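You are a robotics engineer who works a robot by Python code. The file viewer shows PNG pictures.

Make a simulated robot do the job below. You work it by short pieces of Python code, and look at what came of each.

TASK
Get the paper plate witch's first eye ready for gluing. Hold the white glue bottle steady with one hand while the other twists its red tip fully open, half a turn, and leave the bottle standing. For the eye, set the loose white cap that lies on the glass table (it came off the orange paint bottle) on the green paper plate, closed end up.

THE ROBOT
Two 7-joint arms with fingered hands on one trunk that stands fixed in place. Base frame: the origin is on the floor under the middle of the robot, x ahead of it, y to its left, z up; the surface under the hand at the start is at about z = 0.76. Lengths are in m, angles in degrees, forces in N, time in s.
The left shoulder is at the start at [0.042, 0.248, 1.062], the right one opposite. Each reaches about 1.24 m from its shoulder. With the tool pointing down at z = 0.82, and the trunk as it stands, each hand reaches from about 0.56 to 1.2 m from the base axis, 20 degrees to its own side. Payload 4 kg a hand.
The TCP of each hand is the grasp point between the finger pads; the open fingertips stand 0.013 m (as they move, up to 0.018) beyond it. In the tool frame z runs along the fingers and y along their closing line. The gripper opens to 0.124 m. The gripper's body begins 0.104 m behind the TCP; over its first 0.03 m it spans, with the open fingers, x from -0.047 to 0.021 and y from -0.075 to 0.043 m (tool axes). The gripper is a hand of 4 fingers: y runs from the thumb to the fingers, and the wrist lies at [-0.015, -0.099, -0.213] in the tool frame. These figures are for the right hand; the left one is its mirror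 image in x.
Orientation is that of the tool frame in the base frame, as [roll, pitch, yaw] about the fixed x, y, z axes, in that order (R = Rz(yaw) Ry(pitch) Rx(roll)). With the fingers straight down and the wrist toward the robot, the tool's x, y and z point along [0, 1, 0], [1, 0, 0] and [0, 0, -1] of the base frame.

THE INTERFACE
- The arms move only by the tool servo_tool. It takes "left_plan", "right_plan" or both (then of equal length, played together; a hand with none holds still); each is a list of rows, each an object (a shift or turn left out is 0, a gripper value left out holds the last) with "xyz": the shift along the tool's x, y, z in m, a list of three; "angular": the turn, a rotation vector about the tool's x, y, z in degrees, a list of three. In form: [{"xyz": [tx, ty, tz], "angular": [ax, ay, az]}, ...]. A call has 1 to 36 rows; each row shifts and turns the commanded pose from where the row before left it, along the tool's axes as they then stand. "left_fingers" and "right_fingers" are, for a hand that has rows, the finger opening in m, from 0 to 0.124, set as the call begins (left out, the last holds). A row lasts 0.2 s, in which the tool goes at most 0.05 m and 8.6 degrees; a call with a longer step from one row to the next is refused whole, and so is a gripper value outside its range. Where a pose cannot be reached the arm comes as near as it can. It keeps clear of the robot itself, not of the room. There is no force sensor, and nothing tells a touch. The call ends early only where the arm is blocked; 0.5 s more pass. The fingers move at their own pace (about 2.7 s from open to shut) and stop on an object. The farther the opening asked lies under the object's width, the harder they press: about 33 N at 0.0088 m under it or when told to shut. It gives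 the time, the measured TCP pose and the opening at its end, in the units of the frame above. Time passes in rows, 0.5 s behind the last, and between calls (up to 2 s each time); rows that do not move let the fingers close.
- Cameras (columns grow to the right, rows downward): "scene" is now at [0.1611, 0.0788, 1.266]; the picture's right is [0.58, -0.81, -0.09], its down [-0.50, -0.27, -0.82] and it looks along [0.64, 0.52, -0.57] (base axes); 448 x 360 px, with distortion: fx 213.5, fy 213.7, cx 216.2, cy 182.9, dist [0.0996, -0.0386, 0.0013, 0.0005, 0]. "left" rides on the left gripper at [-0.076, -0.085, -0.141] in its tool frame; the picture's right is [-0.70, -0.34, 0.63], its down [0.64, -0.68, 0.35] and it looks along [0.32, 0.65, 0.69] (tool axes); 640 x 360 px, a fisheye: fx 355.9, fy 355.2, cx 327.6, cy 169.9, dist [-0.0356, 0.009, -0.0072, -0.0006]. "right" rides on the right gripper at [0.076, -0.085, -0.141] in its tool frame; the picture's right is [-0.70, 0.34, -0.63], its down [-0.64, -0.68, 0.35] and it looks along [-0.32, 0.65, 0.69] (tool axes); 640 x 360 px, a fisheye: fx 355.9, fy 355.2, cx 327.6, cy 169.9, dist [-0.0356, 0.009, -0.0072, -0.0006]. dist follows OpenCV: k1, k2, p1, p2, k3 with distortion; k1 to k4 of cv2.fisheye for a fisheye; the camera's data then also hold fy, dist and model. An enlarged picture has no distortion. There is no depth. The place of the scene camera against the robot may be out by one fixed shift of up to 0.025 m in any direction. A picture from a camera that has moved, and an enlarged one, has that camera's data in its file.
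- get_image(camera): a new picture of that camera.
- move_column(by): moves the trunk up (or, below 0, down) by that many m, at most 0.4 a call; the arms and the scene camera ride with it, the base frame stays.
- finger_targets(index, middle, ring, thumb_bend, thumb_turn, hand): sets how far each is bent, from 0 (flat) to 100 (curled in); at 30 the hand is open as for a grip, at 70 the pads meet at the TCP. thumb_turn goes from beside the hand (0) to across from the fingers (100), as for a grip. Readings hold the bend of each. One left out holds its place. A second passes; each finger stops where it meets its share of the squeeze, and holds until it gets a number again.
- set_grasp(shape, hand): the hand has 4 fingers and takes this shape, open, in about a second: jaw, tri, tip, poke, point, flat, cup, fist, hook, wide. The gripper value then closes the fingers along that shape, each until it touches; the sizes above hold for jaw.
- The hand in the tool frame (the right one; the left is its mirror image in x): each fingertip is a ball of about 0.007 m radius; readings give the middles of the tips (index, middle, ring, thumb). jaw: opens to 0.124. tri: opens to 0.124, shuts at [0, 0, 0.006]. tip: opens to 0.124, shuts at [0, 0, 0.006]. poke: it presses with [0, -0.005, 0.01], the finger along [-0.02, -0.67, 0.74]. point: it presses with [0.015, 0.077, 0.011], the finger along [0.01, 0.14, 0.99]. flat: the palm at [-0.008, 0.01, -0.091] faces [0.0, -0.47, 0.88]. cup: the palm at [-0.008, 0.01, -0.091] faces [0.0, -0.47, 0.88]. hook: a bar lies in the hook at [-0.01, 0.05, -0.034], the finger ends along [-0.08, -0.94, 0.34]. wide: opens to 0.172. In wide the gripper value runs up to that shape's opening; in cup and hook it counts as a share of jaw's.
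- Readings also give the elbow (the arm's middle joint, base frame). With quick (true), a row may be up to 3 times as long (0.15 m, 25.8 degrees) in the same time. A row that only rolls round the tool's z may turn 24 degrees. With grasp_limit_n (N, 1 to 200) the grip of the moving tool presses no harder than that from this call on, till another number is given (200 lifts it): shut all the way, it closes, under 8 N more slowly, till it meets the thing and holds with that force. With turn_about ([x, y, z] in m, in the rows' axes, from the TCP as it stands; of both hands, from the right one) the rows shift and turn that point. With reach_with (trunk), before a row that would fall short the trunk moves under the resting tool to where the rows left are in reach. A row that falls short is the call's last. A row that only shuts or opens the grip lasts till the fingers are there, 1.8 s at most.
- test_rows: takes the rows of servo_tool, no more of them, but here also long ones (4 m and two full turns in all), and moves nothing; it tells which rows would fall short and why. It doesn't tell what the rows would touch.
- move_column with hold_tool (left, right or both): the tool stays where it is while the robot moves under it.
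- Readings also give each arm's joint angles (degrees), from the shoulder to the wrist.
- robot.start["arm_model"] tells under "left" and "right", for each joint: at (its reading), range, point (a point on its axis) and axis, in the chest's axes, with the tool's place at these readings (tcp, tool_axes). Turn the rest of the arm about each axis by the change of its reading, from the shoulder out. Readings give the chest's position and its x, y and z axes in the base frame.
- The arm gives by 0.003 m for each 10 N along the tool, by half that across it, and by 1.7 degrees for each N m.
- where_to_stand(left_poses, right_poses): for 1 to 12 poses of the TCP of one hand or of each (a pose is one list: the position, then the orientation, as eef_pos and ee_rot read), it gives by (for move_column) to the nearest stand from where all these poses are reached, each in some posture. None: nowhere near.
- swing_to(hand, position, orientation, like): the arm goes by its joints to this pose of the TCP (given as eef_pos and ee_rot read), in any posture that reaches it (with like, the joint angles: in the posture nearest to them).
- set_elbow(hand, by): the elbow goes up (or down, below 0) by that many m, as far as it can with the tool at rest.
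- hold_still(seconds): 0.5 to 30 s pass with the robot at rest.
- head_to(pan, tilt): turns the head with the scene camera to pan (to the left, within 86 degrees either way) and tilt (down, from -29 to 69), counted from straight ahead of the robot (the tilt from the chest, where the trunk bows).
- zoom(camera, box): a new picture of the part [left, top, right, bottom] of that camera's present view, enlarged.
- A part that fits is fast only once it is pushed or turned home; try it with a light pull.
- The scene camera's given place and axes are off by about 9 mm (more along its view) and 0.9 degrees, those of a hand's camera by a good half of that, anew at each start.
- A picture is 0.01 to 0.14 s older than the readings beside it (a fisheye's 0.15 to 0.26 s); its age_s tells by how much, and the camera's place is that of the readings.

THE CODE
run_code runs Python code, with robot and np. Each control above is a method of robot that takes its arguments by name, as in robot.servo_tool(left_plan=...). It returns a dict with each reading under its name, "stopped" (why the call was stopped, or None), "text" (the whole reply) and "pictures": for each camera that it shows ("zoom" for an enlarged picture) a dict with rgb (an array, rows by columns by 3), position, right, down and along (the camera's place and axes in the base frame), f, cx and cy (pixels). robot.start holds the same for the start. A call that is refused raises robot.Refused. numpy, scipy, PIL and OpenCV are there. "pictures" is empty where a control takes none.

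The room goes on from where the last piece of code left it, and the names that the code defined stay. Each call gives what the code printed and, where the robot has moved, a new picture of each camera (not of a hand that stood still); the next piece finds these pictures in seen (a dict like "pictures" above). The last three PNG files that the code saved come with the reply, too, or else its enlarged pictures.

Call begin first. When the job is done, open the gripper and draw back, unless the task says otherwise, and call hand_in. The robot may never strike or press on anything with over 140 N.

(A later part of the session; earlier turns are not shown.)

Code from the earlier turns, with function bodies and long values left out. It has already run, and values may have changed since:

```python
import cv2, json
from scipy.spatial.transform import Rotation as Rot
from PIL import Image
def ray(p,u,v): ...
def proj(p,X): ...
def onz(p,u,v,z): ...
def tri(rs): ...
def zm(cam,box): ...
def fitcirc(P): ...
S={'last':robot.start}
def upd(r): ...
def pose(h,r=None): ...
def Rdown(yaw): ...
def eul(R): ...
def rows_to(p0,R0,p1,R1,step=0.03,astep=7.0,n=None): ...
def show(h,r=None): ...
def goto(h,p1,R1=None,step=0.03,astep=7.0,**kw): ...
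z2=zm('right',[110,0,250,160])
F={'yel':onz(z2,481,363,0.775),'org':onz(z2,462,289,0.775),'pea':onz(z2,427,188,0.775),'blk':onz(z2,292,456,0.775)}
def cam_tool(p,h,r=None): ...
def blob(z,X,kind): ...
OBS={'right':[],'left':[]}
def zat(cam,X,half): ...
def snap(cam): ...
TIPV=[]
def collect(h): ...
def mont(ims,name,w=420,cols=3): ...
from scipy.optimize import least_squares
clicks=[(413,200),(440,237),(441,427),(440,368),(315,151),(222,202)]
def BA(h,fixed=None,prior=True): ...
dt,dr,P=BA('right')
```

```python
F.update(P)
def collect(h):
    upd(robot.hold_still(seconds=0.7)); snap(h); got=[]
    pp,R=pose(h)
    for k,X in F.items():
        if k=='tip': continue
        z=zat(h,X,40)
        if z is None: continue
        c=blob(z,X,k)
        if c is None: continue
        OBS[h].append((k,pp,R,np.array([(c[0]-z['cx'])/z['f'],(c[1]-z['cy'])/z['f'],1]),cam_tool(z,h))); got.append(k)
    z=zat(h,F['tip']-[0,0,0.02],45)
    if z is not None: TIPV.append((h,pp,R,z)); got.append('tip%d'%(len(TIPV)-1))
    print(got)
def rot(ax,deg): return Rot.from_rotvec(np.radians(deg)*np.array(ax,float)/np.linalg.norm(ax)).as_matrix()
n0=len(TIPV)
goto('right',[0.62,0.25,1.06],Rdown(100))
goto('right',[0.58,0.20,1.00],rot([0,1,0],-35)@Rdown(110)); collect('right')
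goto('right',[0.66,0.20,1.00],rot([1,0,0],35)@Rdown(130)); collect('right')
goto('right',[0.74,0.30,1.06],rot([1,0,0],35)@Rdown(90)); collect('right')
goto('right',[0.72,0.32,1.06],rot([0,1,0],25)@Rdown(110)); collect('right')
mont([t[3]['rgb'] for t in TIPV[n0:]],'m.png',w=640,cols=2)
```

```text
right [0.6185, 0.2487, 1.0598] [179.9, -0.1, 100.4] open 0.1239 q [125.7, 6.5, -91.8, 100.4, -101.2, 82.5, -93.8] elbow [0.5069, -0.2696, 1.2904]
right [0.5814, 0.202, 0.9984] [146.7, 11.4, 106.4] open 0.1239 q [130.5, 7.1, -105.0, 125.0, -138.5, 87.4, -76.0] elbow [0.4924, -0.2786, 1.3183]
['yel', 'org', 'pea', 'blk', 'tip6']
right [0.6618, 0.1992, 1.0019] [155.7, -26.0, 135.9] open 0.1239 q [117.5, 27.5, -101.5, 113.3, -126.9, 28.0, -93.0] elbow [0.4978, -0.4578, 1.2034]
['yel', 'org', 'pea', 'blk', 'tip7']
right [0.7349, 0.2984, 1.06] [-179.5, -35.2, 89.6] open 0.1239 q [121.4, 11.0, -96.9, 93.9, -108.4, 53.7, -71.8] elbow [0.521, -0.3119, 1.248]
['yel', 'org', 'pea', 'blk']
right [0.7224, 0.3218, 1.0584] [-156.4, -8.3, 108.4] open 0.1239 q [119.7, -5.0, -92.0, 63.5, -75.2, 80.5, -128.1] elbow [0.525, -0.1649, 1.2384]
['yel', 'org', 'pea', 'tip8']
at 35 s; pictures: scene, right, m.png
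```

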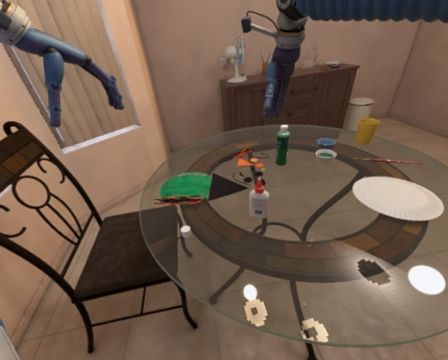

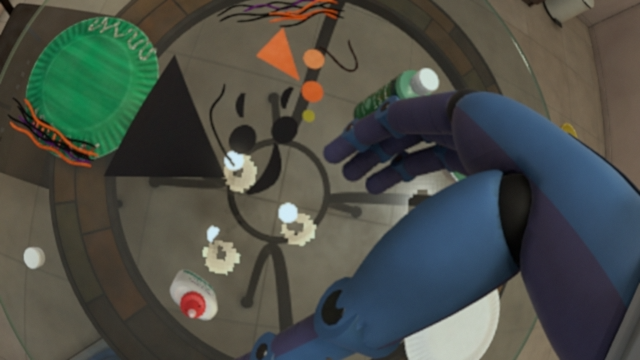

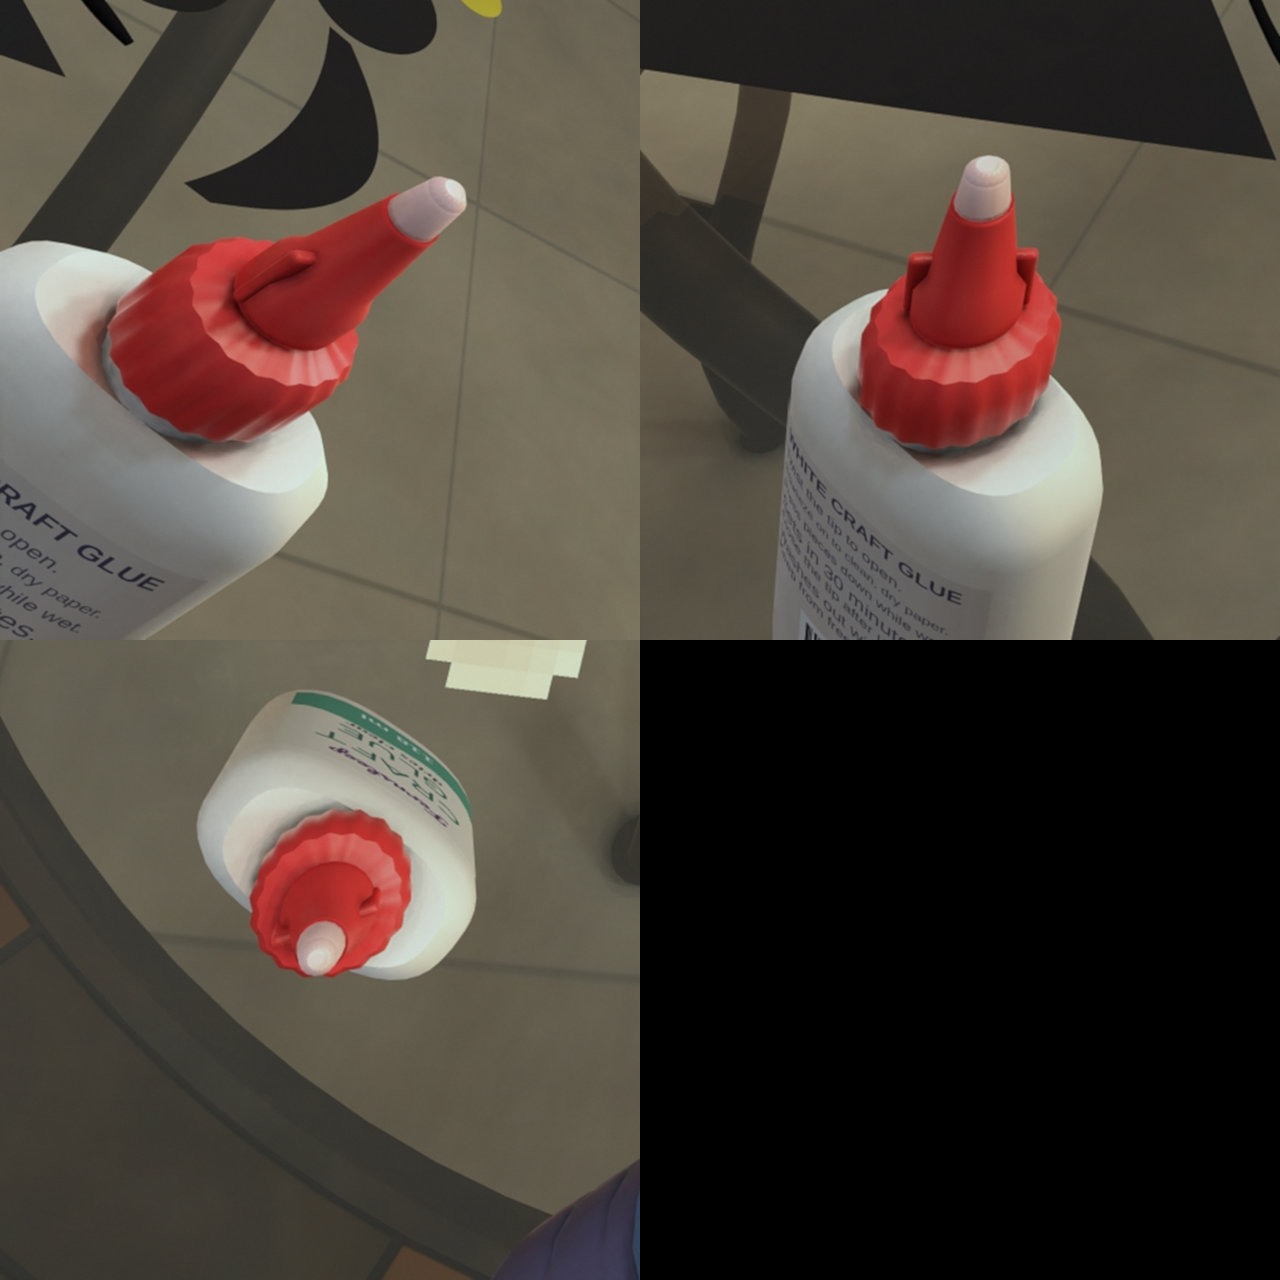

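```python
def addtip(i,c,key='tip'):
    h,pp,R,z=TIPV[i]
    OBS[h].append((key,pp,R,np.array([(c[0]-z['cx'])/z['f'],(c[1]-z['cy'])/z['f'],1]),cam_tool(z,h,{h+'_eef_pos':pp,h+'_ee_rot':eul(R)})))
addtip(6,(453,189)); addtip(7,(348,163)); addtip(8,(317,321))
dt,dr,P=BA('right')
# fixed-mount variant
tm=np.mean([o[4][0] for o in OBS['right']],0); Cm=Rot.from_matrix([o[4][1] for o in OBS['right']]).mean().as_matrix()
print(tm,Cm)
keep=OBS['right']; OBS['right']=[o[:4]+((tm,Cm),) for o in keep]
dt2,dr2,P2=BA('right'); OBS['right']=keep
```

```text
dt [-0.0048  0.0036  0.0025] [0.0006 0.0007 0.0007] dr [ 0.2266 -0.0441 -0.4467] [0.1037 0.0633 0.0668]
[('yel', np.float64(1.9)), ('org', np.float64(1.8)), ('pea', np.float64(1.8)), ('blk', np.float64(1.8)), ('yel', np.float64(1.1)), ('org', np.float64(1.1)), ('pea', np.float64(1.1)), ('blk', np.float64(1.1)), ('yel', np.float64(1.8)), ('org', np.float64(1.7)), ('pea', np.float64(1.8)), ('blk', np.float64(1.6)), ('blk', np.float64(1.9)), ('yel', np.float64(0.8)), ('org', np.float64(0.9)), ('pea', np.float64(1.0)), ('blk', np.float64(0.8)), ('yel', np.float64(1.5)), ('org', np.float64(1.4)), ('pea', np.float64(1.3)), ('yel', np.float64(0.4)), ('org', np.float64(0.5)), ('pea', np.float64(0.2)), ('blk', np.float64(1.3)), ('tip', np.float64(2.1)), ('tip', np.float64(1.1)), ('tip', np.float64(1.3)), ('tip', np.float64(1.9)), ('tip', np.float64(1.0)), ('tip', np.float64(0.2)), ('yel', np.float64(1.1)), ('org', np.float64(1.1)), ('pea', np.float64(1.2)), ('blk', np.float64(1.1)), ('yel', np.float64(0.6)), ('org', np.float64(0.7)), ('pea', np.float64(0.8)), ('blk', np.float64(0.7)), ('yel', np.float64(0.4)), ('org', np.float64(0.3)), ('pea', np.float64(0.2)), ('blk', np.float64(0.6)), ('yel', np.float64(0.5)), ('org', np.float64(0.5)),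 ('pea', np.float64(0.5)), ('tip', np.float64(1.1)), ('tip', np.float64(0.7)), ('tip', np.float64(0.5))]
blk [0.7871 0.4217 0.7601] [0.0006 0.0004 0.0009]
org [0.9129 0.4323 0.7604] [0.0007 0.0005 0.0008]
pea [0.9445 0.476  0.7606] [0.0007 0.0006 0.0008]
tip [0.6266 0.2938 0.9046] [0.0003 0.0003 0.0007]
yel [0.8871 0.4036 0.7605] [0.0006 0.0004 0.0008]
[ 0.0758 -0.0857 -0.141 ] [[-0.6964 -0.6446 -0.3154]
 [ 0.3372 -0.6819  0.6491]
 [-0.6335  0.3458  0.6922]]
dt [-0.0046  0.0046  0.0015] [0.0006 0.0007 0.0007] dr [ 0.2223 -0.0211 -0.4792] [0.1036 0.0631 0.0668]
[('yel', np.float64(0.7)), ('org', np.float64(0.8)), ('pea', np.float64(0.8)), ('blk', np.float64(0.7)), ('yel', np.float64(0.6)), ('org', np.float64(0.5)), ('pea', np.float64(0.5)), ('blk', np.float64(0.1)), ('yel', np.float64(0.8)), ('org', np.float64(0.6)), ('pea', np.float64(0.6)), ('blk', np.float64(0.4)), ('blk', np.float64(0.9)), ('yel', np.float64(0.2)), ('org', np.float64(0.3)), ('pea', np.float64(0.4)), ('blk', np.float64(0.2)), ('yel', np.float64(1.2)), ('org', np.float64(1.1)), ('pea', np.float64(1.1)), ('yel', np.float64(0.3)), ('org', np.float64(0.1)), ('pea', np.float64(0.1)), ('blk', np.float64(0.5)), ('tip', np.float64(0.4)), ('tip', np.float64(0.3)), ('tip', np.float64(0.4)), ('tip', np.float64(0.7)), ('tip', np.float64(0.6)), ('tip', np.float64(0.5)), ('yel', np.float64(0.6)), ('org', np.float64(0.6)), ('pea', np.float64(0.6)), ('blk', np.float64(0.9)), ('yel', np.float64(1.2)), ('org', np.float64(1.2)), ('pea', np.float64(1.4)), ('blk', np.float64(1.1)), ('yel', np.float64(1.2)), ('org', np.float64(1.3)), ('pea', np.float64(1.3)), ('blk', np.float64(1.2)), ('yel', np.float64(0.6)), ('org', np.float64(0.5)), ('pea', np.float64(0.5)), ('tip', np.float64(0.8)), ('tip', np.float64(0.7)), ('tip', np.float64(0.6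))]
blk [0.7883 0.4227 0.7606] [0.0006 0.0004 0.0009]
org [0.914  0.4331 0.7614] [0.0007 0.0005 0.0008]
pea [0.9457 0.4768 0.7615] [0.0007 0.0006 0.0008]
tip [0.6275 0.2948 0.9055] [0.0003 0.0003 0.0007]
yel [0.8881 0.4044 0.7616] [0.0006 0.0004 0.0008]
at 35 s; pictures: none, as the robot has not moved
```

```python
CAL={'right':(tm+dt2,dr2@Cm)}
F.update(P2)
def fix(z,h,pp=None,R=None):
    if pp is None: pp,R=pose(h)
    t,C=CAL[h]; z=dict(z); z['position']=pp+R@t; A=R@C
    z['right'],z['down'],z['along']=A[:,0],A[:,1],A[:,2]; return z
TV=[fix(z,h,pp,R) for h,pp,R,z in TIPV]
AX=F['tip'][:2]
def axis_z(z,u,v,AX=AX):
    o,d=ray(z,u,v); s=((AX-o[:2])@d[:2])/(d[:2]@d[:2]); X=o+s*d; return X[2],np.linalg.norm(X[:2]-AX)
def rad_pair(z,a,b):
    return axis_z(z,*a),axis_z(z,*b)
z=TV[7]
print('red top',rad_pair(z,(312,203),(375,205)))
print('cone base',rad_pair(z,(270,308),(385,312)))
print('rib top',rad_pair(z,(268,256),(398,251)))
print('collar top',rad_pair(z,(224,322),(421,326)))
print('collar bot',rad_pair(z,(220,380),(410,385)))
z=TV[6]
print('red top',rad_pair(z,(390,197),(438,239)))
print('collar top',rad_pair(z,(250,240),(352,372)))
print('collar bot',rad_pair(z,(120,305),(255,441)))
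print('ribA top',tri([ray(TV[7],278,256),ray(TV[6],305,256),ray(TV[2],337,403),ray(TV[1],334,254),ray(TV[0],318,252)]))
print('ribB top',tri([ray(TV[7],389,251),ray(TV[4],263,110),ray(TV[5],137,182)]))
```

```text
red top ((np.float64(0.8979389649619819), np.float64(0.0035734861267472267)), (np.float64(0.8976638751114218), np.float64(0.004806055512119356)))
cone base ((np.float64(0.8746407521101809), np.float64(0.007292892971217258)), (np.float64(0.8733752493354928), np.float64(0.008691778816126303)))
rib top ((np.float64(0.886660608280015), np.float64(0.008416871234216033)), (np.float64(0.8877337653448265), np.float64(0.009008355463964992)))
collar top ((np.float64(0.8723859413460906), np.float64(0.01319308820174324)), (np.float64(0.8706654462042973), np.float64(0.014217968579412233)))
collar bot ((np.float64(0.8584278122640661), np.float64(0.012890794292182293)), (np.float64(0.8558308305664667), np.float64(0.014267194287296536)))
red top ((np.float64(0.897352310062755), np.float64(0.0030430805700469685)), (np.float64(0.898350902902423), np.float64(0.005147319266920797)))
collar top ((np.float64(0.8770661417850516), np.float64(0.00887000814391622)), (np.float64(0.8741004061407848), np.float64(0.013608539679680511)))
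collar bot ((np.float64(0.8550622540145117), np.float64(0.0116580154986067)), (np.float64(0.854546264088437), np.float64(0.014061447148032013)))
ribA top (array([0.6211, 0.2972, 0.8859]), [np.float64(0.0004517989268355939), np.float64(0.0010211696495654122), np.float64(0.00030161536452009274), np.float64(0.0007584284855071504), np.float64(0.000583319691916802)])
ribB top (array([0.6344, 0.2924, 0.8866]), [np.float64(0.0005770094688063067), np.float64(0.0004044606028529617), np.float64(0.0006672885025360113)])
at 35 s; pictures: none, as the robot has not moved
```

```python
def rectify(z,c,zz,half=0.04,n=400,grid=True):
    # top view, up = +x, left = +y
    a=np.linspace(half,-half,n); X,Y=np.meshgrid(c[0]+a,c[1]+a,indexing='ij')
    uv=proj(z,np.c_[X.ravel(),Y.ravel(),np.full(X.size,zz)]).reshape(n,n,2).astype(np.float32)
    im=cv2.remap(z['rgb'],uv[...,0],uv[...,1],cv2.INTER_LINEAR)
    if grid:
        for k in np.arange(-int(half/0.01),int(half/0.01)+1):
            q=int(round((n-1)/2+k*0.01/half*(n-1)/2))
            ov=im.copy(); cv2.line(ov,(q,0),(q,n),(0,255,255),1); cv2.line(ov,(0,q),(n,q),(0,255,255),1)
            im=cv2.addWeighted(ov,0.6 if k==0 else 0.25,im,0.4 if k==0 else 0.75,0)
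    return im
AX=np.array([0.6277,0.2948])
mont([rectify(TV[i],AX,0.851) for i in (0,1,2,3,8,7)],'m.png')
```

```text
at 35 s; pictures: m.png
```

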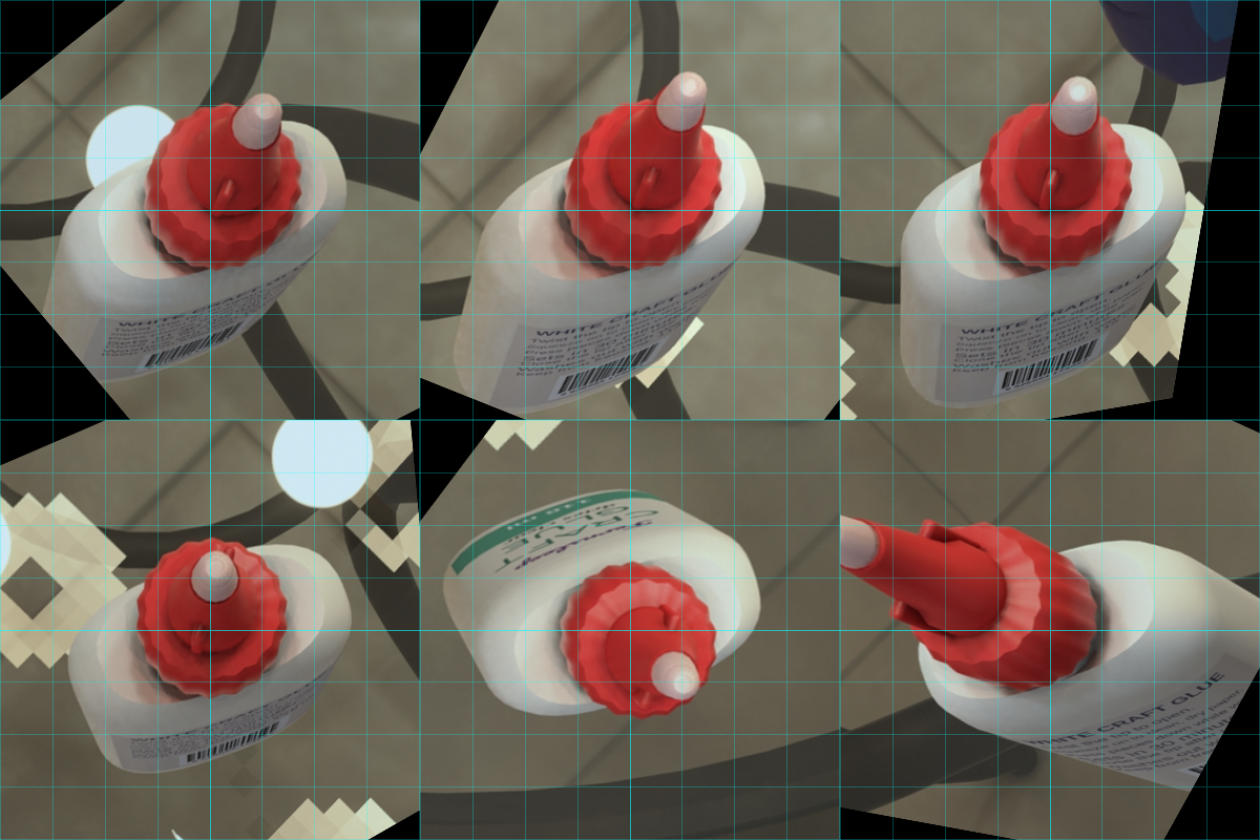

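```python
snap('right')
cR1=fix(zm('right',[10,235,60,285]),'right'); pR1=fix(zm('right',[10,10,170,170]),'right')
goto('right',[0.70,0.20,1.10],Rdown(100))
upd(robot.head_to(pan=65,tilt=25))
sc=snap('scene'); 
Image.fromarray(cv2.resize(sc['rgb'],None,fx=2,fy=2,interpolation=cv2.INTER_CUBIC)).save('sc.png')
mont([cR1['rgb'],pR1['rgb']],'m.png',w=640,cols=2)
print({k:v for k,v in sc.items() if k!='rgb'})
```

```text
right [0.6984, 0.1995, 1.1036] [-179.8, 0.2, 99.9] open 0.1239 q [132.4, 10.0, -99.2, 93.1, -93.2, 74.5, -104.3] elbow [0.4798, -0.3049, 1.3372]
{'position': array([0.1166, 0.1203, 1.273 ]), 'right': array([ 0.8941, -0.4237, -0.1447]), 'down': array([-0.323 , -0.3864, -0.8639]), 'along': array([ 0.3102,  0.8192, -0.4824]), 'f': 213.5, 'cx': 216.2, 'cy': 182.9, 'fy': 213.7, 'dist': array([ 0.0996, -0.0386,  0.0013,  0.0005,  0.    ]), 'model': 'radial', 'age_s': 0.045}
at 39 s; pictures: scene, right, sc.png, m.png
```

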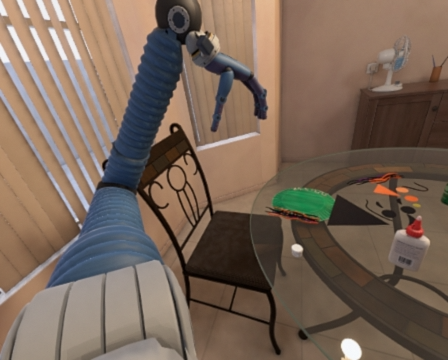

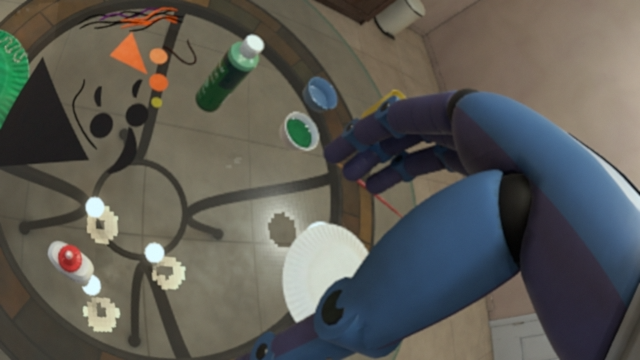

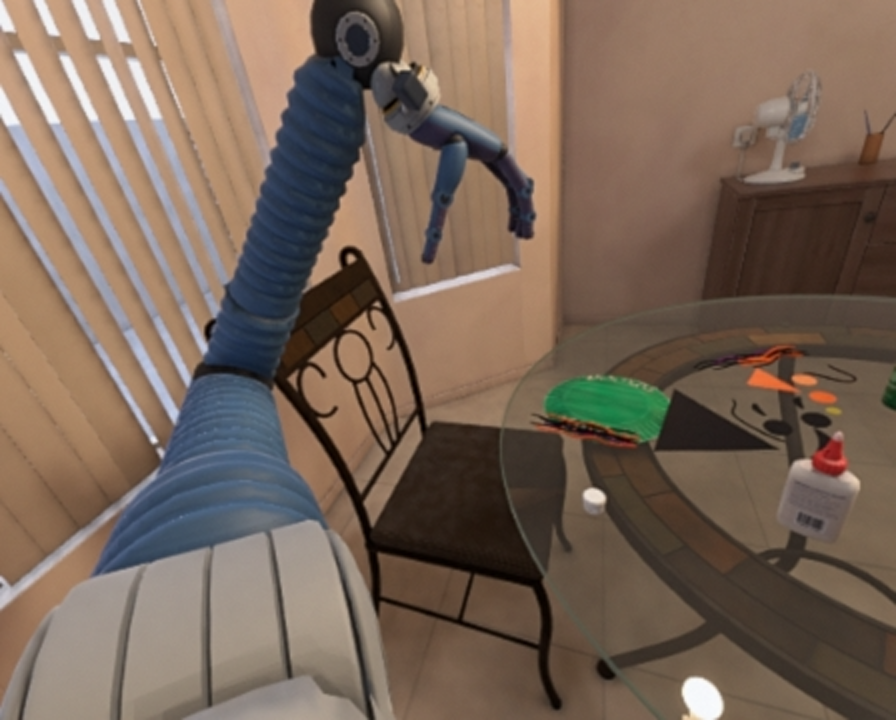

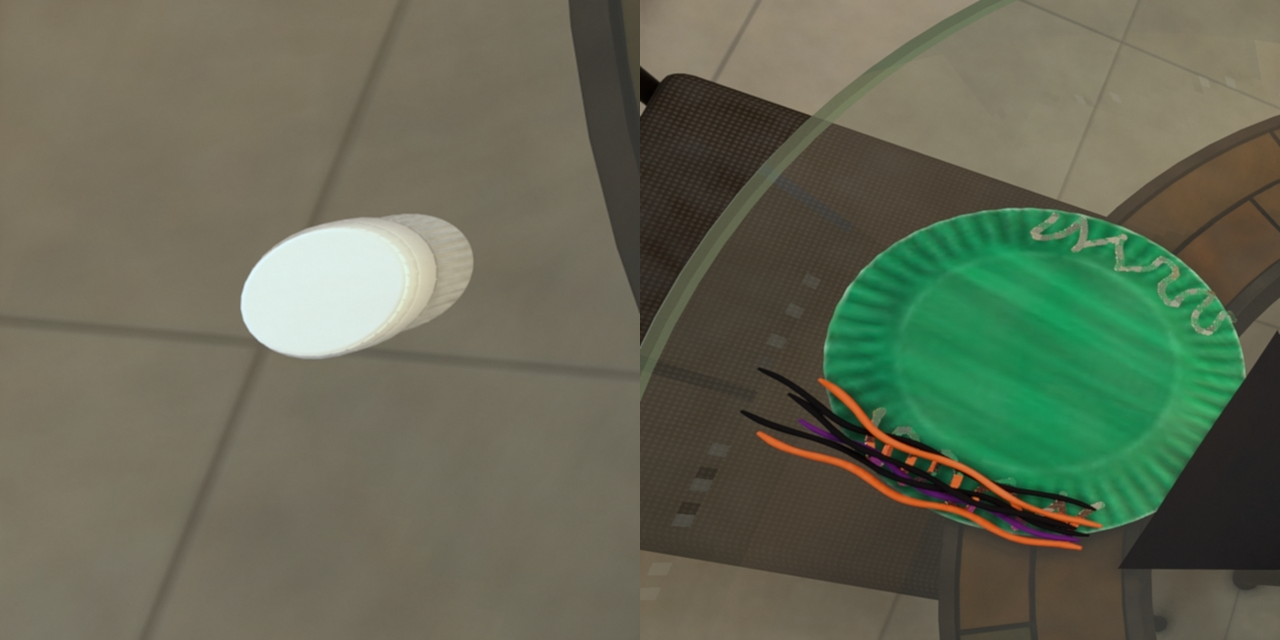

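```python
print('feet',onz(sc,278,353,0),onz(sc,284,274,0))
for u,v in [(372,535),(545,568),(428,424),(565,432)]: print('seat',onz(sc,u/2,v/2,0.46))
for zz in (0.9,0.95,1.0,1.05): print(zz,onz(sc,175,125,zz),onz(sc,105,162,zz))
AM=robot.start['arm_model']
def fk(h,q,r=None):
    r=r or S['last']; m=AM[h]; T=np.eye(4); pts=[]
    for i in range(7):
        a=np.array(m['axis'][i]);p=np.array(m['point'][i])
        pts.append((T@np.r_[p,1])[:3])
        Ri=Rot.from_rotvec(np.radians(q[i]-m['at'][i])*a/np.linalg.norm(a)).as_matrix()
        Ti=np.eye(4);Ti[:3,:3]=Ri;Ti[:3,3]=p-Ri@p;T=T@Ti
    C=np.array(r['chest axes']).T; c=np.array(r['chest position'])
    return c+C@(T@np.r_[m['tcp'],1])[:3], C@T[:3,:3]@np.array(m['tool_axes']).T,[c+C@p for p in pts]
for h in('left','right'):
    a=fk(h,S['last'][h+'_joint angles']); print(a[0],eul(a[1]),a[2][3],a[2][5]); show(h)
def ik(h,p,R,q0,w=0.02):
    lo,hi=np.array(AM[h]['range']).T
    def f(q):
        a,b,_=fk(h,q); return np.r_[(a-p)*1000,np.degrees(Rot.from_matrix(R.T@b).as_rotvec())*3,(q-q0)*w]
    s=least_squares(f,np.clip(q0,lo+1e-3,hi-1e-3),bounds=(lo,hi)); return s.x,np.abs(s.fun[:6]).max()
def Rside(nang,pitch):
    y=np.array([np.cos(np.radians(nang)),np.sin(np.radians(nang)),0]); hdir=np.array([y[1],-y[0],0])
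    z=hdir*np.cos(np.radians(pitch))+np.array([0,0,-np.sin(np.radians(pitch))])
    return np.stack([np.cross(y,z),y,z],1)
RG=Rside(21,25); PG=np.r_[AX,0.812]; PRE=PG-0.10*RG[:,2]+[0,0,0.02]
p0,R0=pose('left')
way=[(np.array([0.55,0.50,1.03]),Rside(15,50)),(PRE+[0,0,0.08],RG),(PRE,RG),(PG,RG)]
q=np.array(S['last']['left_joint angles']);rows=[];pa,Ra=p0,R0
for p,R in way:
    for t in np.linspace(0,1,5)[1:]:
        Rt=Ra@Rot.from_rotvec(t*Rot.from_matrix(Ra.T@R).as_rotvec()).as_matrix()
        q,e=ik('left',pa+(p-pa)*t,Rt,q)
    a=fk('left',q);print(np.round(q),round(e,2),'elbow',a[2][3],'wrist',a[2][5])
    rows+=rows_to(pa,Ra,p,R,n=1);pa,Ra=p,R
print(robot.test_rows(left_plan=rows)['text'])
```

```text
feet [0.4541 0.5643 0.    ] [0.7671 0.8782 0.    ]
seat [0.1777 0.8614 0.46  ]
seat [0.4631 0.592  0.46  ]
seat [0.466  1.1681 0.46  ]
seat [0.7769 0.8978 0.46  ]
0.9 [0.495  1.8015 0.9   ] [-0.014   1.3474  0.9   ]
0.95 [0.4443 1.5762 0.95  ] [0.0035 1.1829 0.95  ]
1.0 [0.3936 1.3508 1.    ] [0.021  1.0184 1.    ]
1.05 [0.3428 1.1254 1.05  ] [0.0385 0.8539 1.05  ]
[0.3785 0.5845 1.1363] [179.8730510916948, -0.15734884268614344, 89.88325257562889] [0.034  0.7624 0.9685] [0.2789 0.5991 1.3493]
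left [0.3835, 0.5897, 1.1293] [-179.9, 0.1, 89.9] open 0.1236 q [-4.8, 76.4, 68.8, 127.0, 93.3, -108.7, 25.4] elbow [0.0368, 0.7617, 0.9668]
[0.6942 0.1961 1.1122] [179.90215881098507, -0.027873133787981754, 99.8355840611827] [ 0.4788 -0.3017  1.3387] [0.5988 0.1643 1.3252]
right [0.6984, 0.1992, 1.1033] [-179.8, 0.2, 99.9] open 0.1239 q [132.4, 10.0, -99.2, 93.1, -93.2, 74.5, -104.3] elbow [0.4798, -0.3049, 1.3372]
[ -9.  73.  46. 123.  92. -69.  54.] 0.0 elbow [0.029  0.7545 0.9321] wrist [0.4158 0.6178 1.1837]
[ -4.  66.  24. 131.  75. -42.  77.] 0.0 elbow [0.0294 0.7288 0.8553] wrist [0.4312 0.5302 1.0308]
[ -8.  61.  20. 130.  72. -38.  71.] 0.0 elbow [0.0049 0.7097 0.8175] wrist [0.4312 0.5302 0.9508]
[  6.  52.   1. 129.  54. -41.  78.] 0.0 elbow [0.0596 0.6574 0.735 ] wrist [0.4637 0.4456 0.8885]
every row is in reach
left fingertips at the last pose, as now bent (base frame): [[0.694, 0.311, 0.819], [0.692, 0.318, 0.803], [0.689, 0.329, 0.79], [0.563, 0.268, 0.813]]
at 39 s; pictures: scene
```

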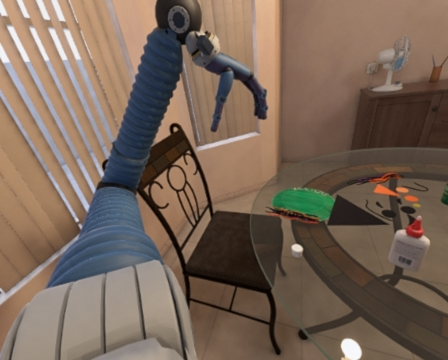

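```python
upd(robot.head_to(pan=33,tilt=32))
n0=len(TIPV)
collect('left')
goto('left',[0.55,0.52,1.08],Rdown(90)); collect('left')
goto('left',[0.64,0.56,1.04],Rdown(60)); collect('left')
goto('left',[0.58,0.50,1.03],Rside(30,55)); collect('left')
mont([t[3]['rgb'] for t in TIPV[n0:]],'m.png',w=640,cols=2)
```

```text
['yel', 'org', 'pea', 'blk', 'tip9']
left [0.5495, 0.5203, 1.0815] [-179.9, 0.1, 89.9] open 0.1236 q [-11.6, 92.1, 51.1, 122.0, 87.3, -83.7, 33.8] elbow [0.0794, 0.7675, 1.0949]
['yel', 'org', 'pea', 'blk', 'tip10']
left [0.6391, 0.5601, 1.0424] [-180.0, -0.3, 59.9] open 0.1236 q [-23.3, 97.8, 50.3, 105.8, 105.9, -68.4, -8.1] elbow [0.1146, 0.7605, 1.1333]
['yel', 'org', 'pea', 'blk', 'tip11']
left [0.5812, 0.4972, 1.0286] [179.9, 35.1, 120.3] open 0.1236 q [-17.6, 80.7, 51.2, 127.4, 77.2, -69.4, 74.7] elbow [0.0367, 0.7654, 0.9983]
['yel', 'org', 'pea', 'blk', 'tip12']
at 49 s; pictures: scene, left, m.png
```

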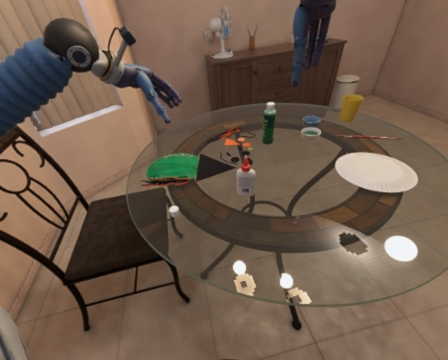

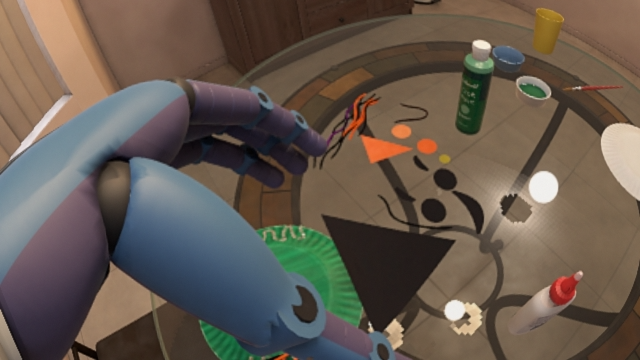

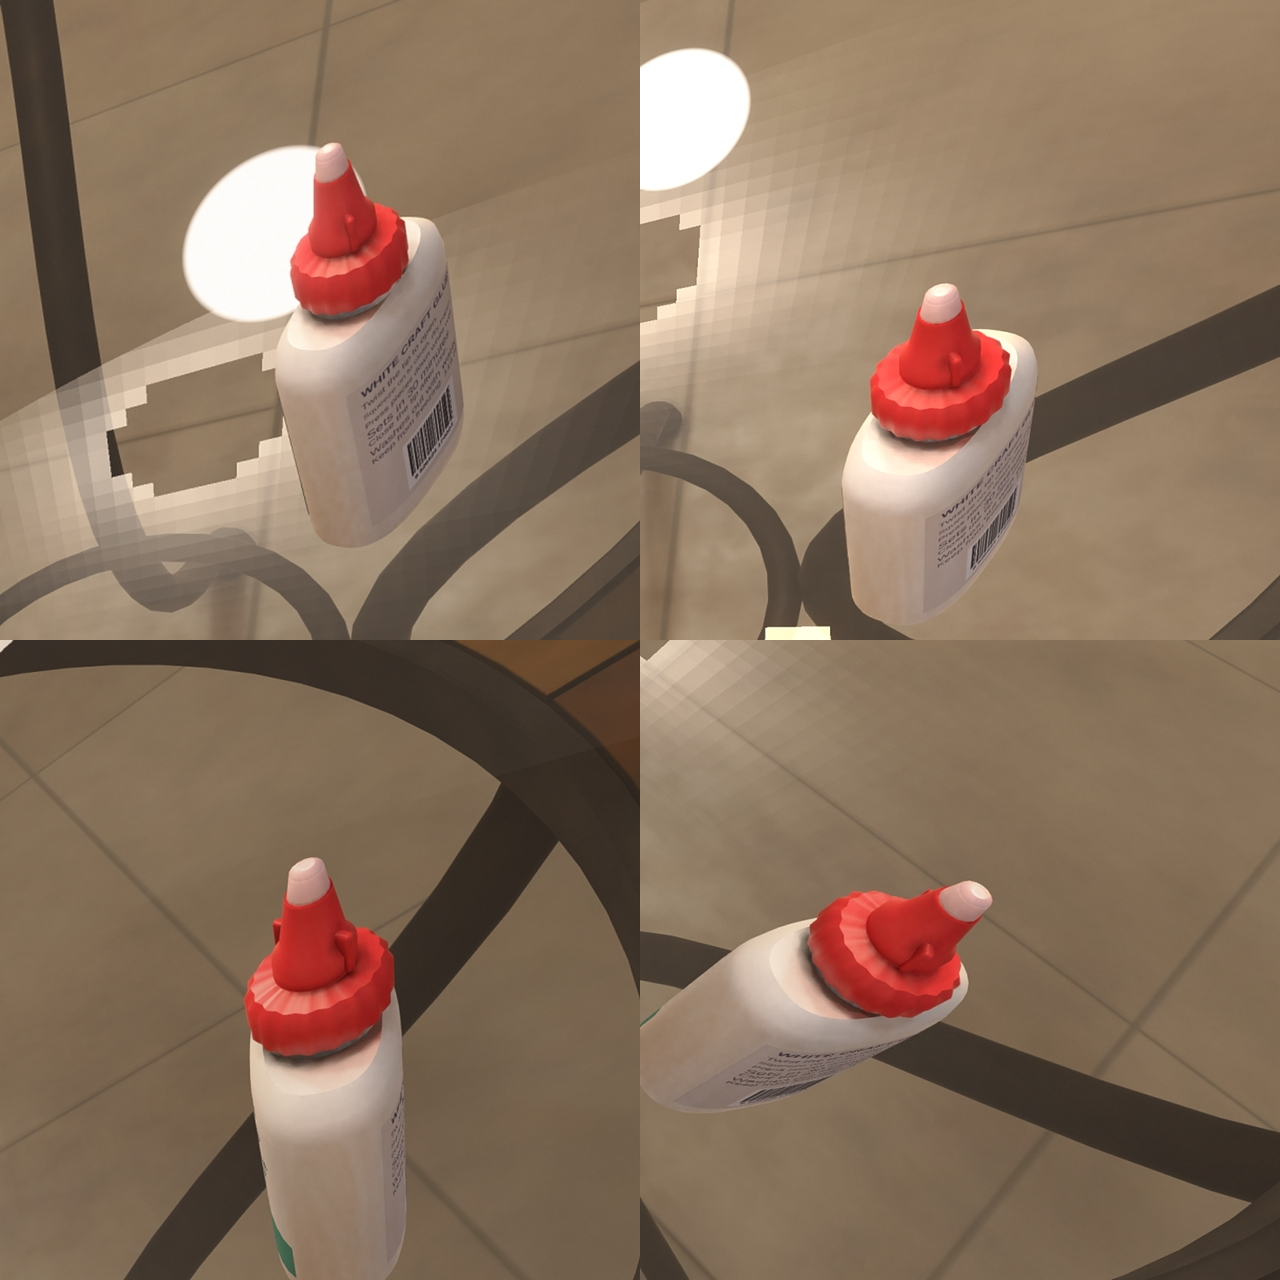

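```python
addtip(9,(329,146));addtip(10,(302,289));addtip(11,(308,222));addtip(12,(336,249))
goto('left',PRE+[0,0,0.09],RG); collect('left')
mont([TIPV[-1][3]['rgb']],'m.png',w=640,cols=1)
```

```text
left [0.597, 0.3822, 0.965] [-179.1, 65.1, 111.7] open 0.1236 q [-20.6, 76.0, 36.0, 131.8, 77.0, -32.2, 82.0] elbow [0.0155, 0.758, 0.9519]
['tip13']
at 51 s; pictures: scene, left, m.png
```

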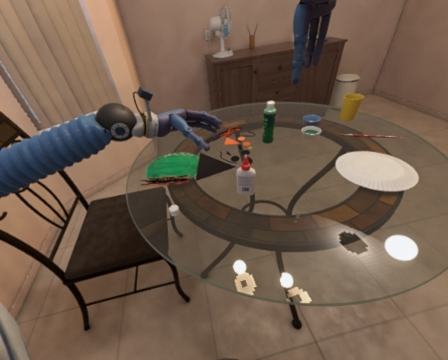

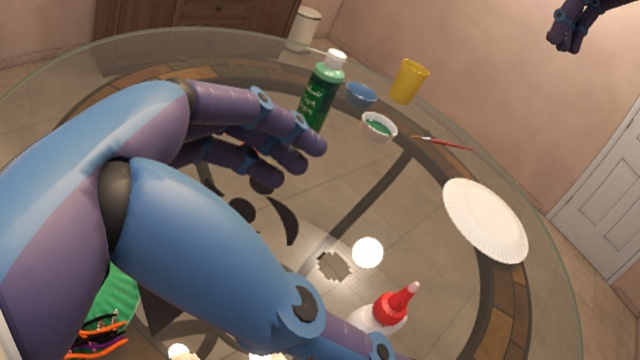

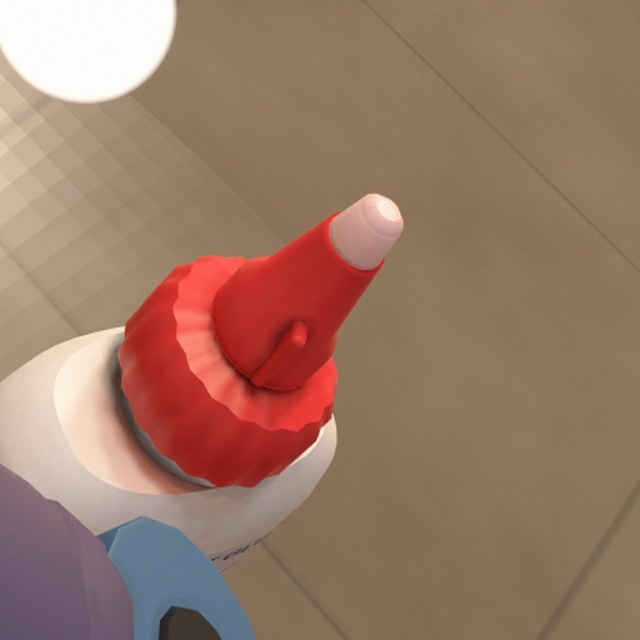

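```python
addtip(13,(389,210))
tl=np.mean([o[4][0] for o in OBS['left']],0); Cl=Rot.from_matrix([o[4][1] for o in OBS['left']]).mean().as_matrix()
OBS['left']=[o[:4]+((tl,Cl),) for o in OBS['left']]
print('free'); dtl,drl,PL=BA('left')
print('tied'); dtl2,drl2,PL2=BA('left',fixed=P2)
```

```text
free
dt [0.0038 0.0049 0.0094] [0.0014 0.0012 0.0013] dr [ 0.07    0.3609 -0.191 ] [0.1173 0.1516 0.096 ]
[('yel', np.float64(0.5)), ('org', np.float64(0.5)), ('pea', np.float64(0.5)), ('blk', np.float64(0.5)), ('yel', np.float64(0.7)), ('org', np.float64(0.7)), ('pea', np.float64(0.7)), ('blk', np.float64(0.7)), ('yel', np.float64(0.3)), ('org', np.float64(0.3)), ('pea', np.float64(0.3)), ('blk', np.float64(0.3)), ('yel', np.float64(0.1)), ('org', np.float64(0.2)), ('pea', np.float64(0.2)), ('blk', np.float64(0.2)), ('tip', np.float64(0.5)), ('tip', np.float64(0.8)), ('tip', np.float64(0.4)), ('tip', np.float64(0.8)), ('tip', np.float64(0.8))]
blk [0.7883 0.4232 0.7592] [0.0021 0.0007 0.0032]
org [0.9143 0.4331 0.7594] [0.0035 0.0007 0.0038]
pea [0.9468 0.4767 0.759 ] [0.004  0.0005 0.004 ]
tip [0.6263 0.2964 0.9058] [0.0012 0.0012 0.0017]
yel [0.8883 0.4046 0.7595] [0.0032 0.0009 0.0037]
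tied
dt [0.0034 0.0048 0.0092] [0.0011 0.0009 0.001 ] dr [ 0.0287  0.3383 -0.2478] [0.0885 0.1322 0.081 ]
[('yel', np.float64(0.5)), ('org', np.float64(0.6)), ('pea', np.float64(0.6)), ('blk', np.float64(0.6)), ('yel', np.float64(0.8)), ('org', np.float64(0.8)), ('pea', np.float64(0.8)), ('blk', np.float64(0.7)), ('yel', np.float64(0.1)), ('org', np.float64(0.1)), ('pea', np.float64(0.1)), ('blk', np.float64(0.2)), ('yel', np.float64(0.2)), ('org', np.float64(0.1)), ('pea', np.float64(0.1)), ('blk', np.float64(0.0)), ('tip', np.float64(0.5)), ('tip', np.float64(0.8)), ('tip', np.float64(0.9)), ('tip', np.float64(1.0)), ('tip', np.float64(1.0))]
blk [0.788  0.423  0.7604] [0.0007 0.0004 0.0008]
org [0.9136 0.4331 0.761 ] [0.0007 0.0004 0.0008]
pea [0.9454 0.4767 0.7611] [0.0008 0.0004 0.0008]
tip [0.6272 0.2954 0.9054] [0.0007 0.0007 0.0008]
yel [0.8877 0.4046 0.7611] [0.0007 0.0005 0.0008]
at 51 s; pictures: none, as the robot has not moved
```

```python
CAL['left']=(tl+dtl2,drl2@Cl)
def grip(h,w,lim=None,n=1):
    kw={h+'_plan':[{}]*n,h+'_fingers':w}
    if lim is not None: kw['grasp_limit_n']=lim
    r=upd(robot.servo_tool(**kw)); print(h,'open',r[h+'_opening'],'bend',r[h+'_bend'],'tips',r[h+'_fingertips']); return r
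grip('left',0.030,n=3); grip('left',0.070,n=3)
upd(robot.set_grasp(shape='tri',hand='right')); print(S['last']['right_fingertips'],S['last']['right_bend'])
grip('right',0.04,n=3); grip('right',0.012,n=3)
zt=zm('right',[250,130,450,330])
upd(robot.set_grasp(shape='tip',hand='right')); print(S['last']['right_fingertips'],S['last']['right_bend'])
grip('right',0.04,n=3); grip('right',0.012,n=3)
zt2=zm('right',[250,130,450,330])
```

```text
left open 0.0296 bend [60.0, 60.0, 60.0, 60.0, 100.0] tips [[-0.0078, 0.0215, 0.006], [0.0094, 0.0221, 0.0045], [0.0242, 0.023, -0.0004], [0.0007, -0.023, 0.0065]]
left open 0.0702 bend [47.0, 48.0, 47.0, 47.0, 100.0] tips [[-0.0077, 0.042, 0.0049], [0.009, 0.0415, 0.0046], [0.0248, 0.0425, -0.0003], [0.0, -0.043, 0.005]]
[[0.0086, 0.0687, 0.0049], [-0.0097, 0.0695, 0.0049], [-0.0239, -0.0111, -0.0607], [0.0004, -0.0684, 0.0011]] [30.0, 30.0, 92.0, 30.0, 98.0]
right open 0.0408 bend [57.0, 57.0, 95.0, 57.0, 100.0] tips [[0.0095, 0.0271, 0.0048], [-0.0086, 0.0274, 0.0052], [-0.0233, -0.0108, -0.0679], [-0.0005, -0.0281, 0.0073]]
right open 0.0113 bend [66.0, 67.0, 95.0, 67.0, 100.0] tips [[0.0083, 0.0131, 0.0052], [-0.0087, 0.0123, 0.0036], [-0.0248, -0.0103, -0.0662], [0.0002, -0.0132, 0.0066]]
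[[0.0, 0.0673, 0.0052], [-0.0087, -0.0084, -0.0532], [-0.0248, -0.0103, -0.0662], [0.0008, -0.0672, 0.0023]] [30.0, 91.0, 95.0, 32.0, 98.0]
right open 0.0424 bend [57.0, 93.0, 95.0, 56.0, 100.0] tips [[-0.0001, 0.0269, 0.0051], [-0.009, -0.0057, -0.0566], [-0.0241, -0.0105, -0.0667], [0.0003, -0.0302, 0.0074]]
right open 0.0131 bend [66.0, 93.0, 95.0, 66.0, 100.0] tips [[-0.0009, 0.0128, 0.006], [-0.0085, -0.0076, -0.0568], [-0.0241, -0.0105, -0.0667], [0.0013, -0.0147, 0.0069]]
at 67 s; pictures: scene, right, left, 174_zoom.png, 178_zoom.png
```

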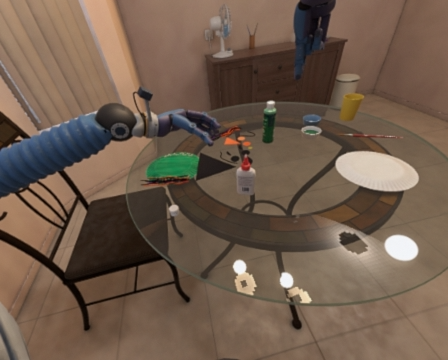

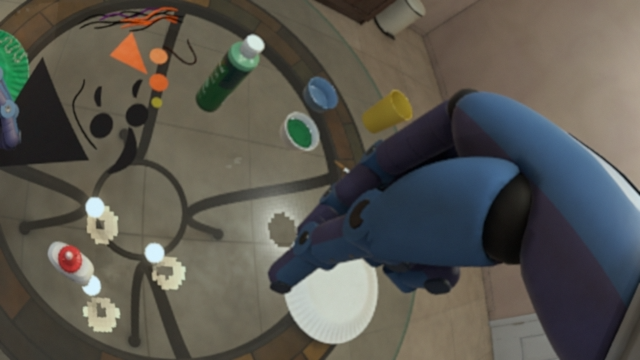

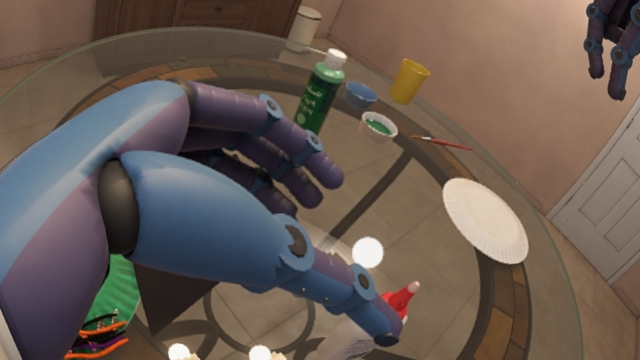

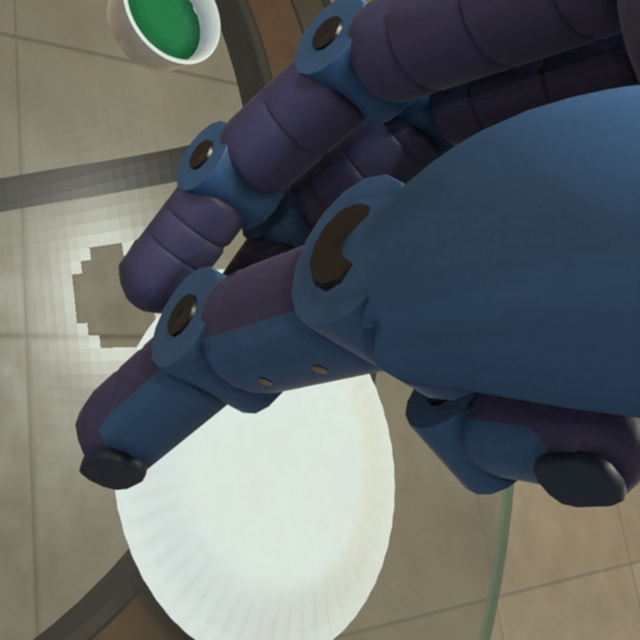

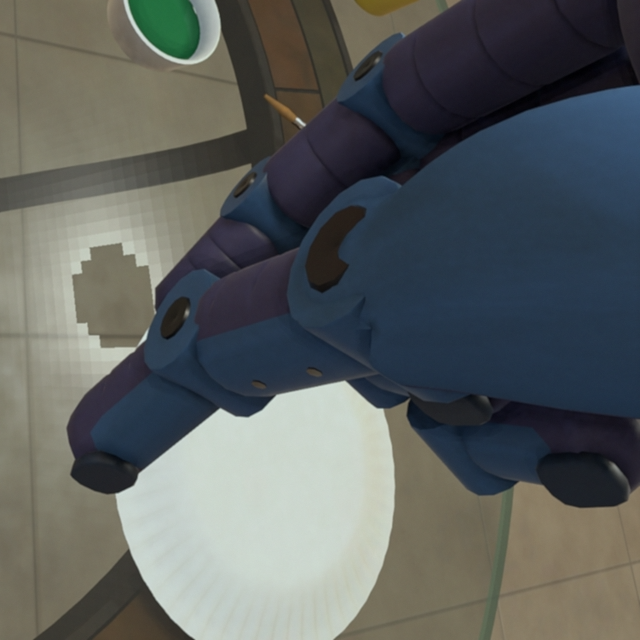

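```python
upd(robot.set_grasp(shape='tri',hand='right')); grip('right',0.045,n=2)
AX=np.array([0.6274,0.2951])
PG=np.r_[AX,0.810]-0.004*RG[:,2]
goto('left',PG-0.10*RG[:,2]+[0,0,0.01],RG,step=0.02)
goto('left',PG-0.05*RG[:,2],RG,step=0.012)
upd(robot.hold_still(seconds=0.5)); show('left')
zs=zm('scene',[110,110,290,250])
```

```text
right open 0.0451 bend [55.0, 56.0, 95.0, 55.0, 100.0] tips [[0.0096, 0.03, 0.0058], [-0.0088, 0.0288, 0.0054], [-0.0241, -0.0105, -0.0667], [0.0003, -0.0296, 0.0061]]
left [0.5935, 0.3814, 0.8629] [178.6, 65.1, 110.1] open 0.0702 q [-22.5, 72.8, 25.2, 130.4, 66.8, -23.3, 81.2] elbow [-0.0045, 0.7497, 0.9224]
left [0.6104, 0.3431, 0.831] [-179.7, 65.0, 111.0] open 0.0702 q [-7.0, 72.7, 6.3, 130.1, 54.2, -23.4, 91.6] elbow [0.038, 0.7457, 0.9032]
left [0.6108, 0.3428, 0.832] [-179.7, 65.0, 111.0] open 0.0702 q [-7.3, 72.6, 6.5, 130.2, 54.2, -23.4, 91.5] elbow [0.0344, 0.7473, 0.9006]
at 73 s; pictures: scene, right, left, 185_zoom.png
```

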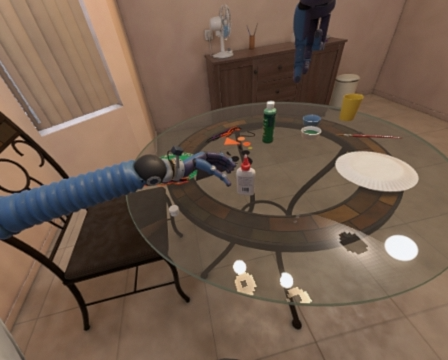

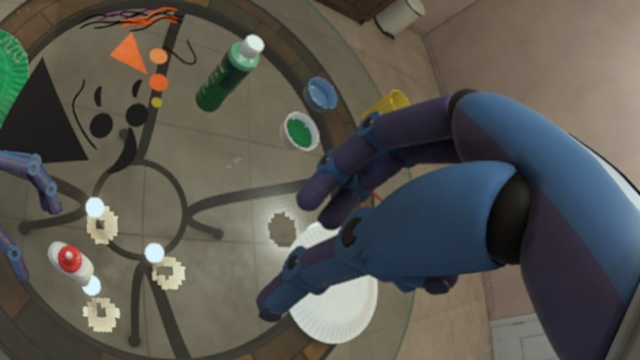

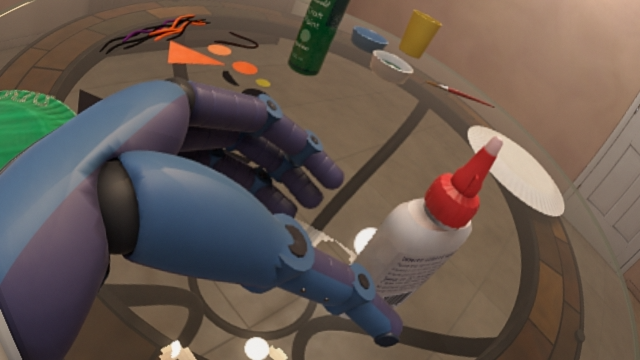

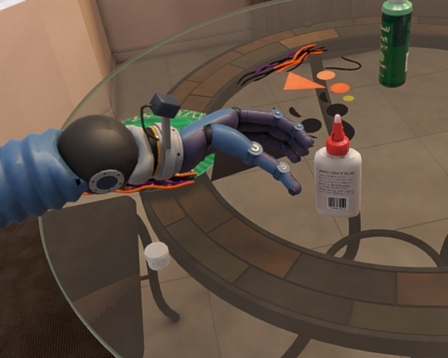

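```python
goto('left',PG,RG,step=0.008)
upd(robot.hold_still(seconds=0.5))
p,R=pose('left'); print('err',R.T@(PG-p))
goto('right',[0.66,0.30,1.03],Rdown(120))
upd(robot.hold_still(seconds=0.7)); show('left')
snap('right'); z=fix(zat('right',np.r_[AX,0.84],70),'right')
mont([rectify(z,AX,0.82,half=0.06,n=600),z['rgb']],'m.png',w=600,cols=2)
```

```text
left [0.6239, 0.2973, 0.8129] [179.9, 65.2, 110.7] open 0.0702 q [5.1, 64.9, -5.4, 130.4, 46.9, -30.1, 92.9] elbow [0.0616, 0.7188, 0.8335]
err [0.0014 0.0023 0.0002]
right [0.6627, 0.2997, 1.0267] [179.8, 0.1, 120.2] open 0.0442 q [126.1, 3.5, -98.2, 92.9, -97.3, 63.9, -114.3] elbow [0.5088, -0.2425, 1.2857]
left [0.6239, 0.2978, 0.8132] [-179.9, 65.3, 111.5] open 0.0702 q [5.1, 64.5, -4.8, 130.8, 46.3, -31.0, 93.5] elbow [0.0617, 0.7157, 0.827]
at 79 s; pictures: scene, right, left, m.png
```

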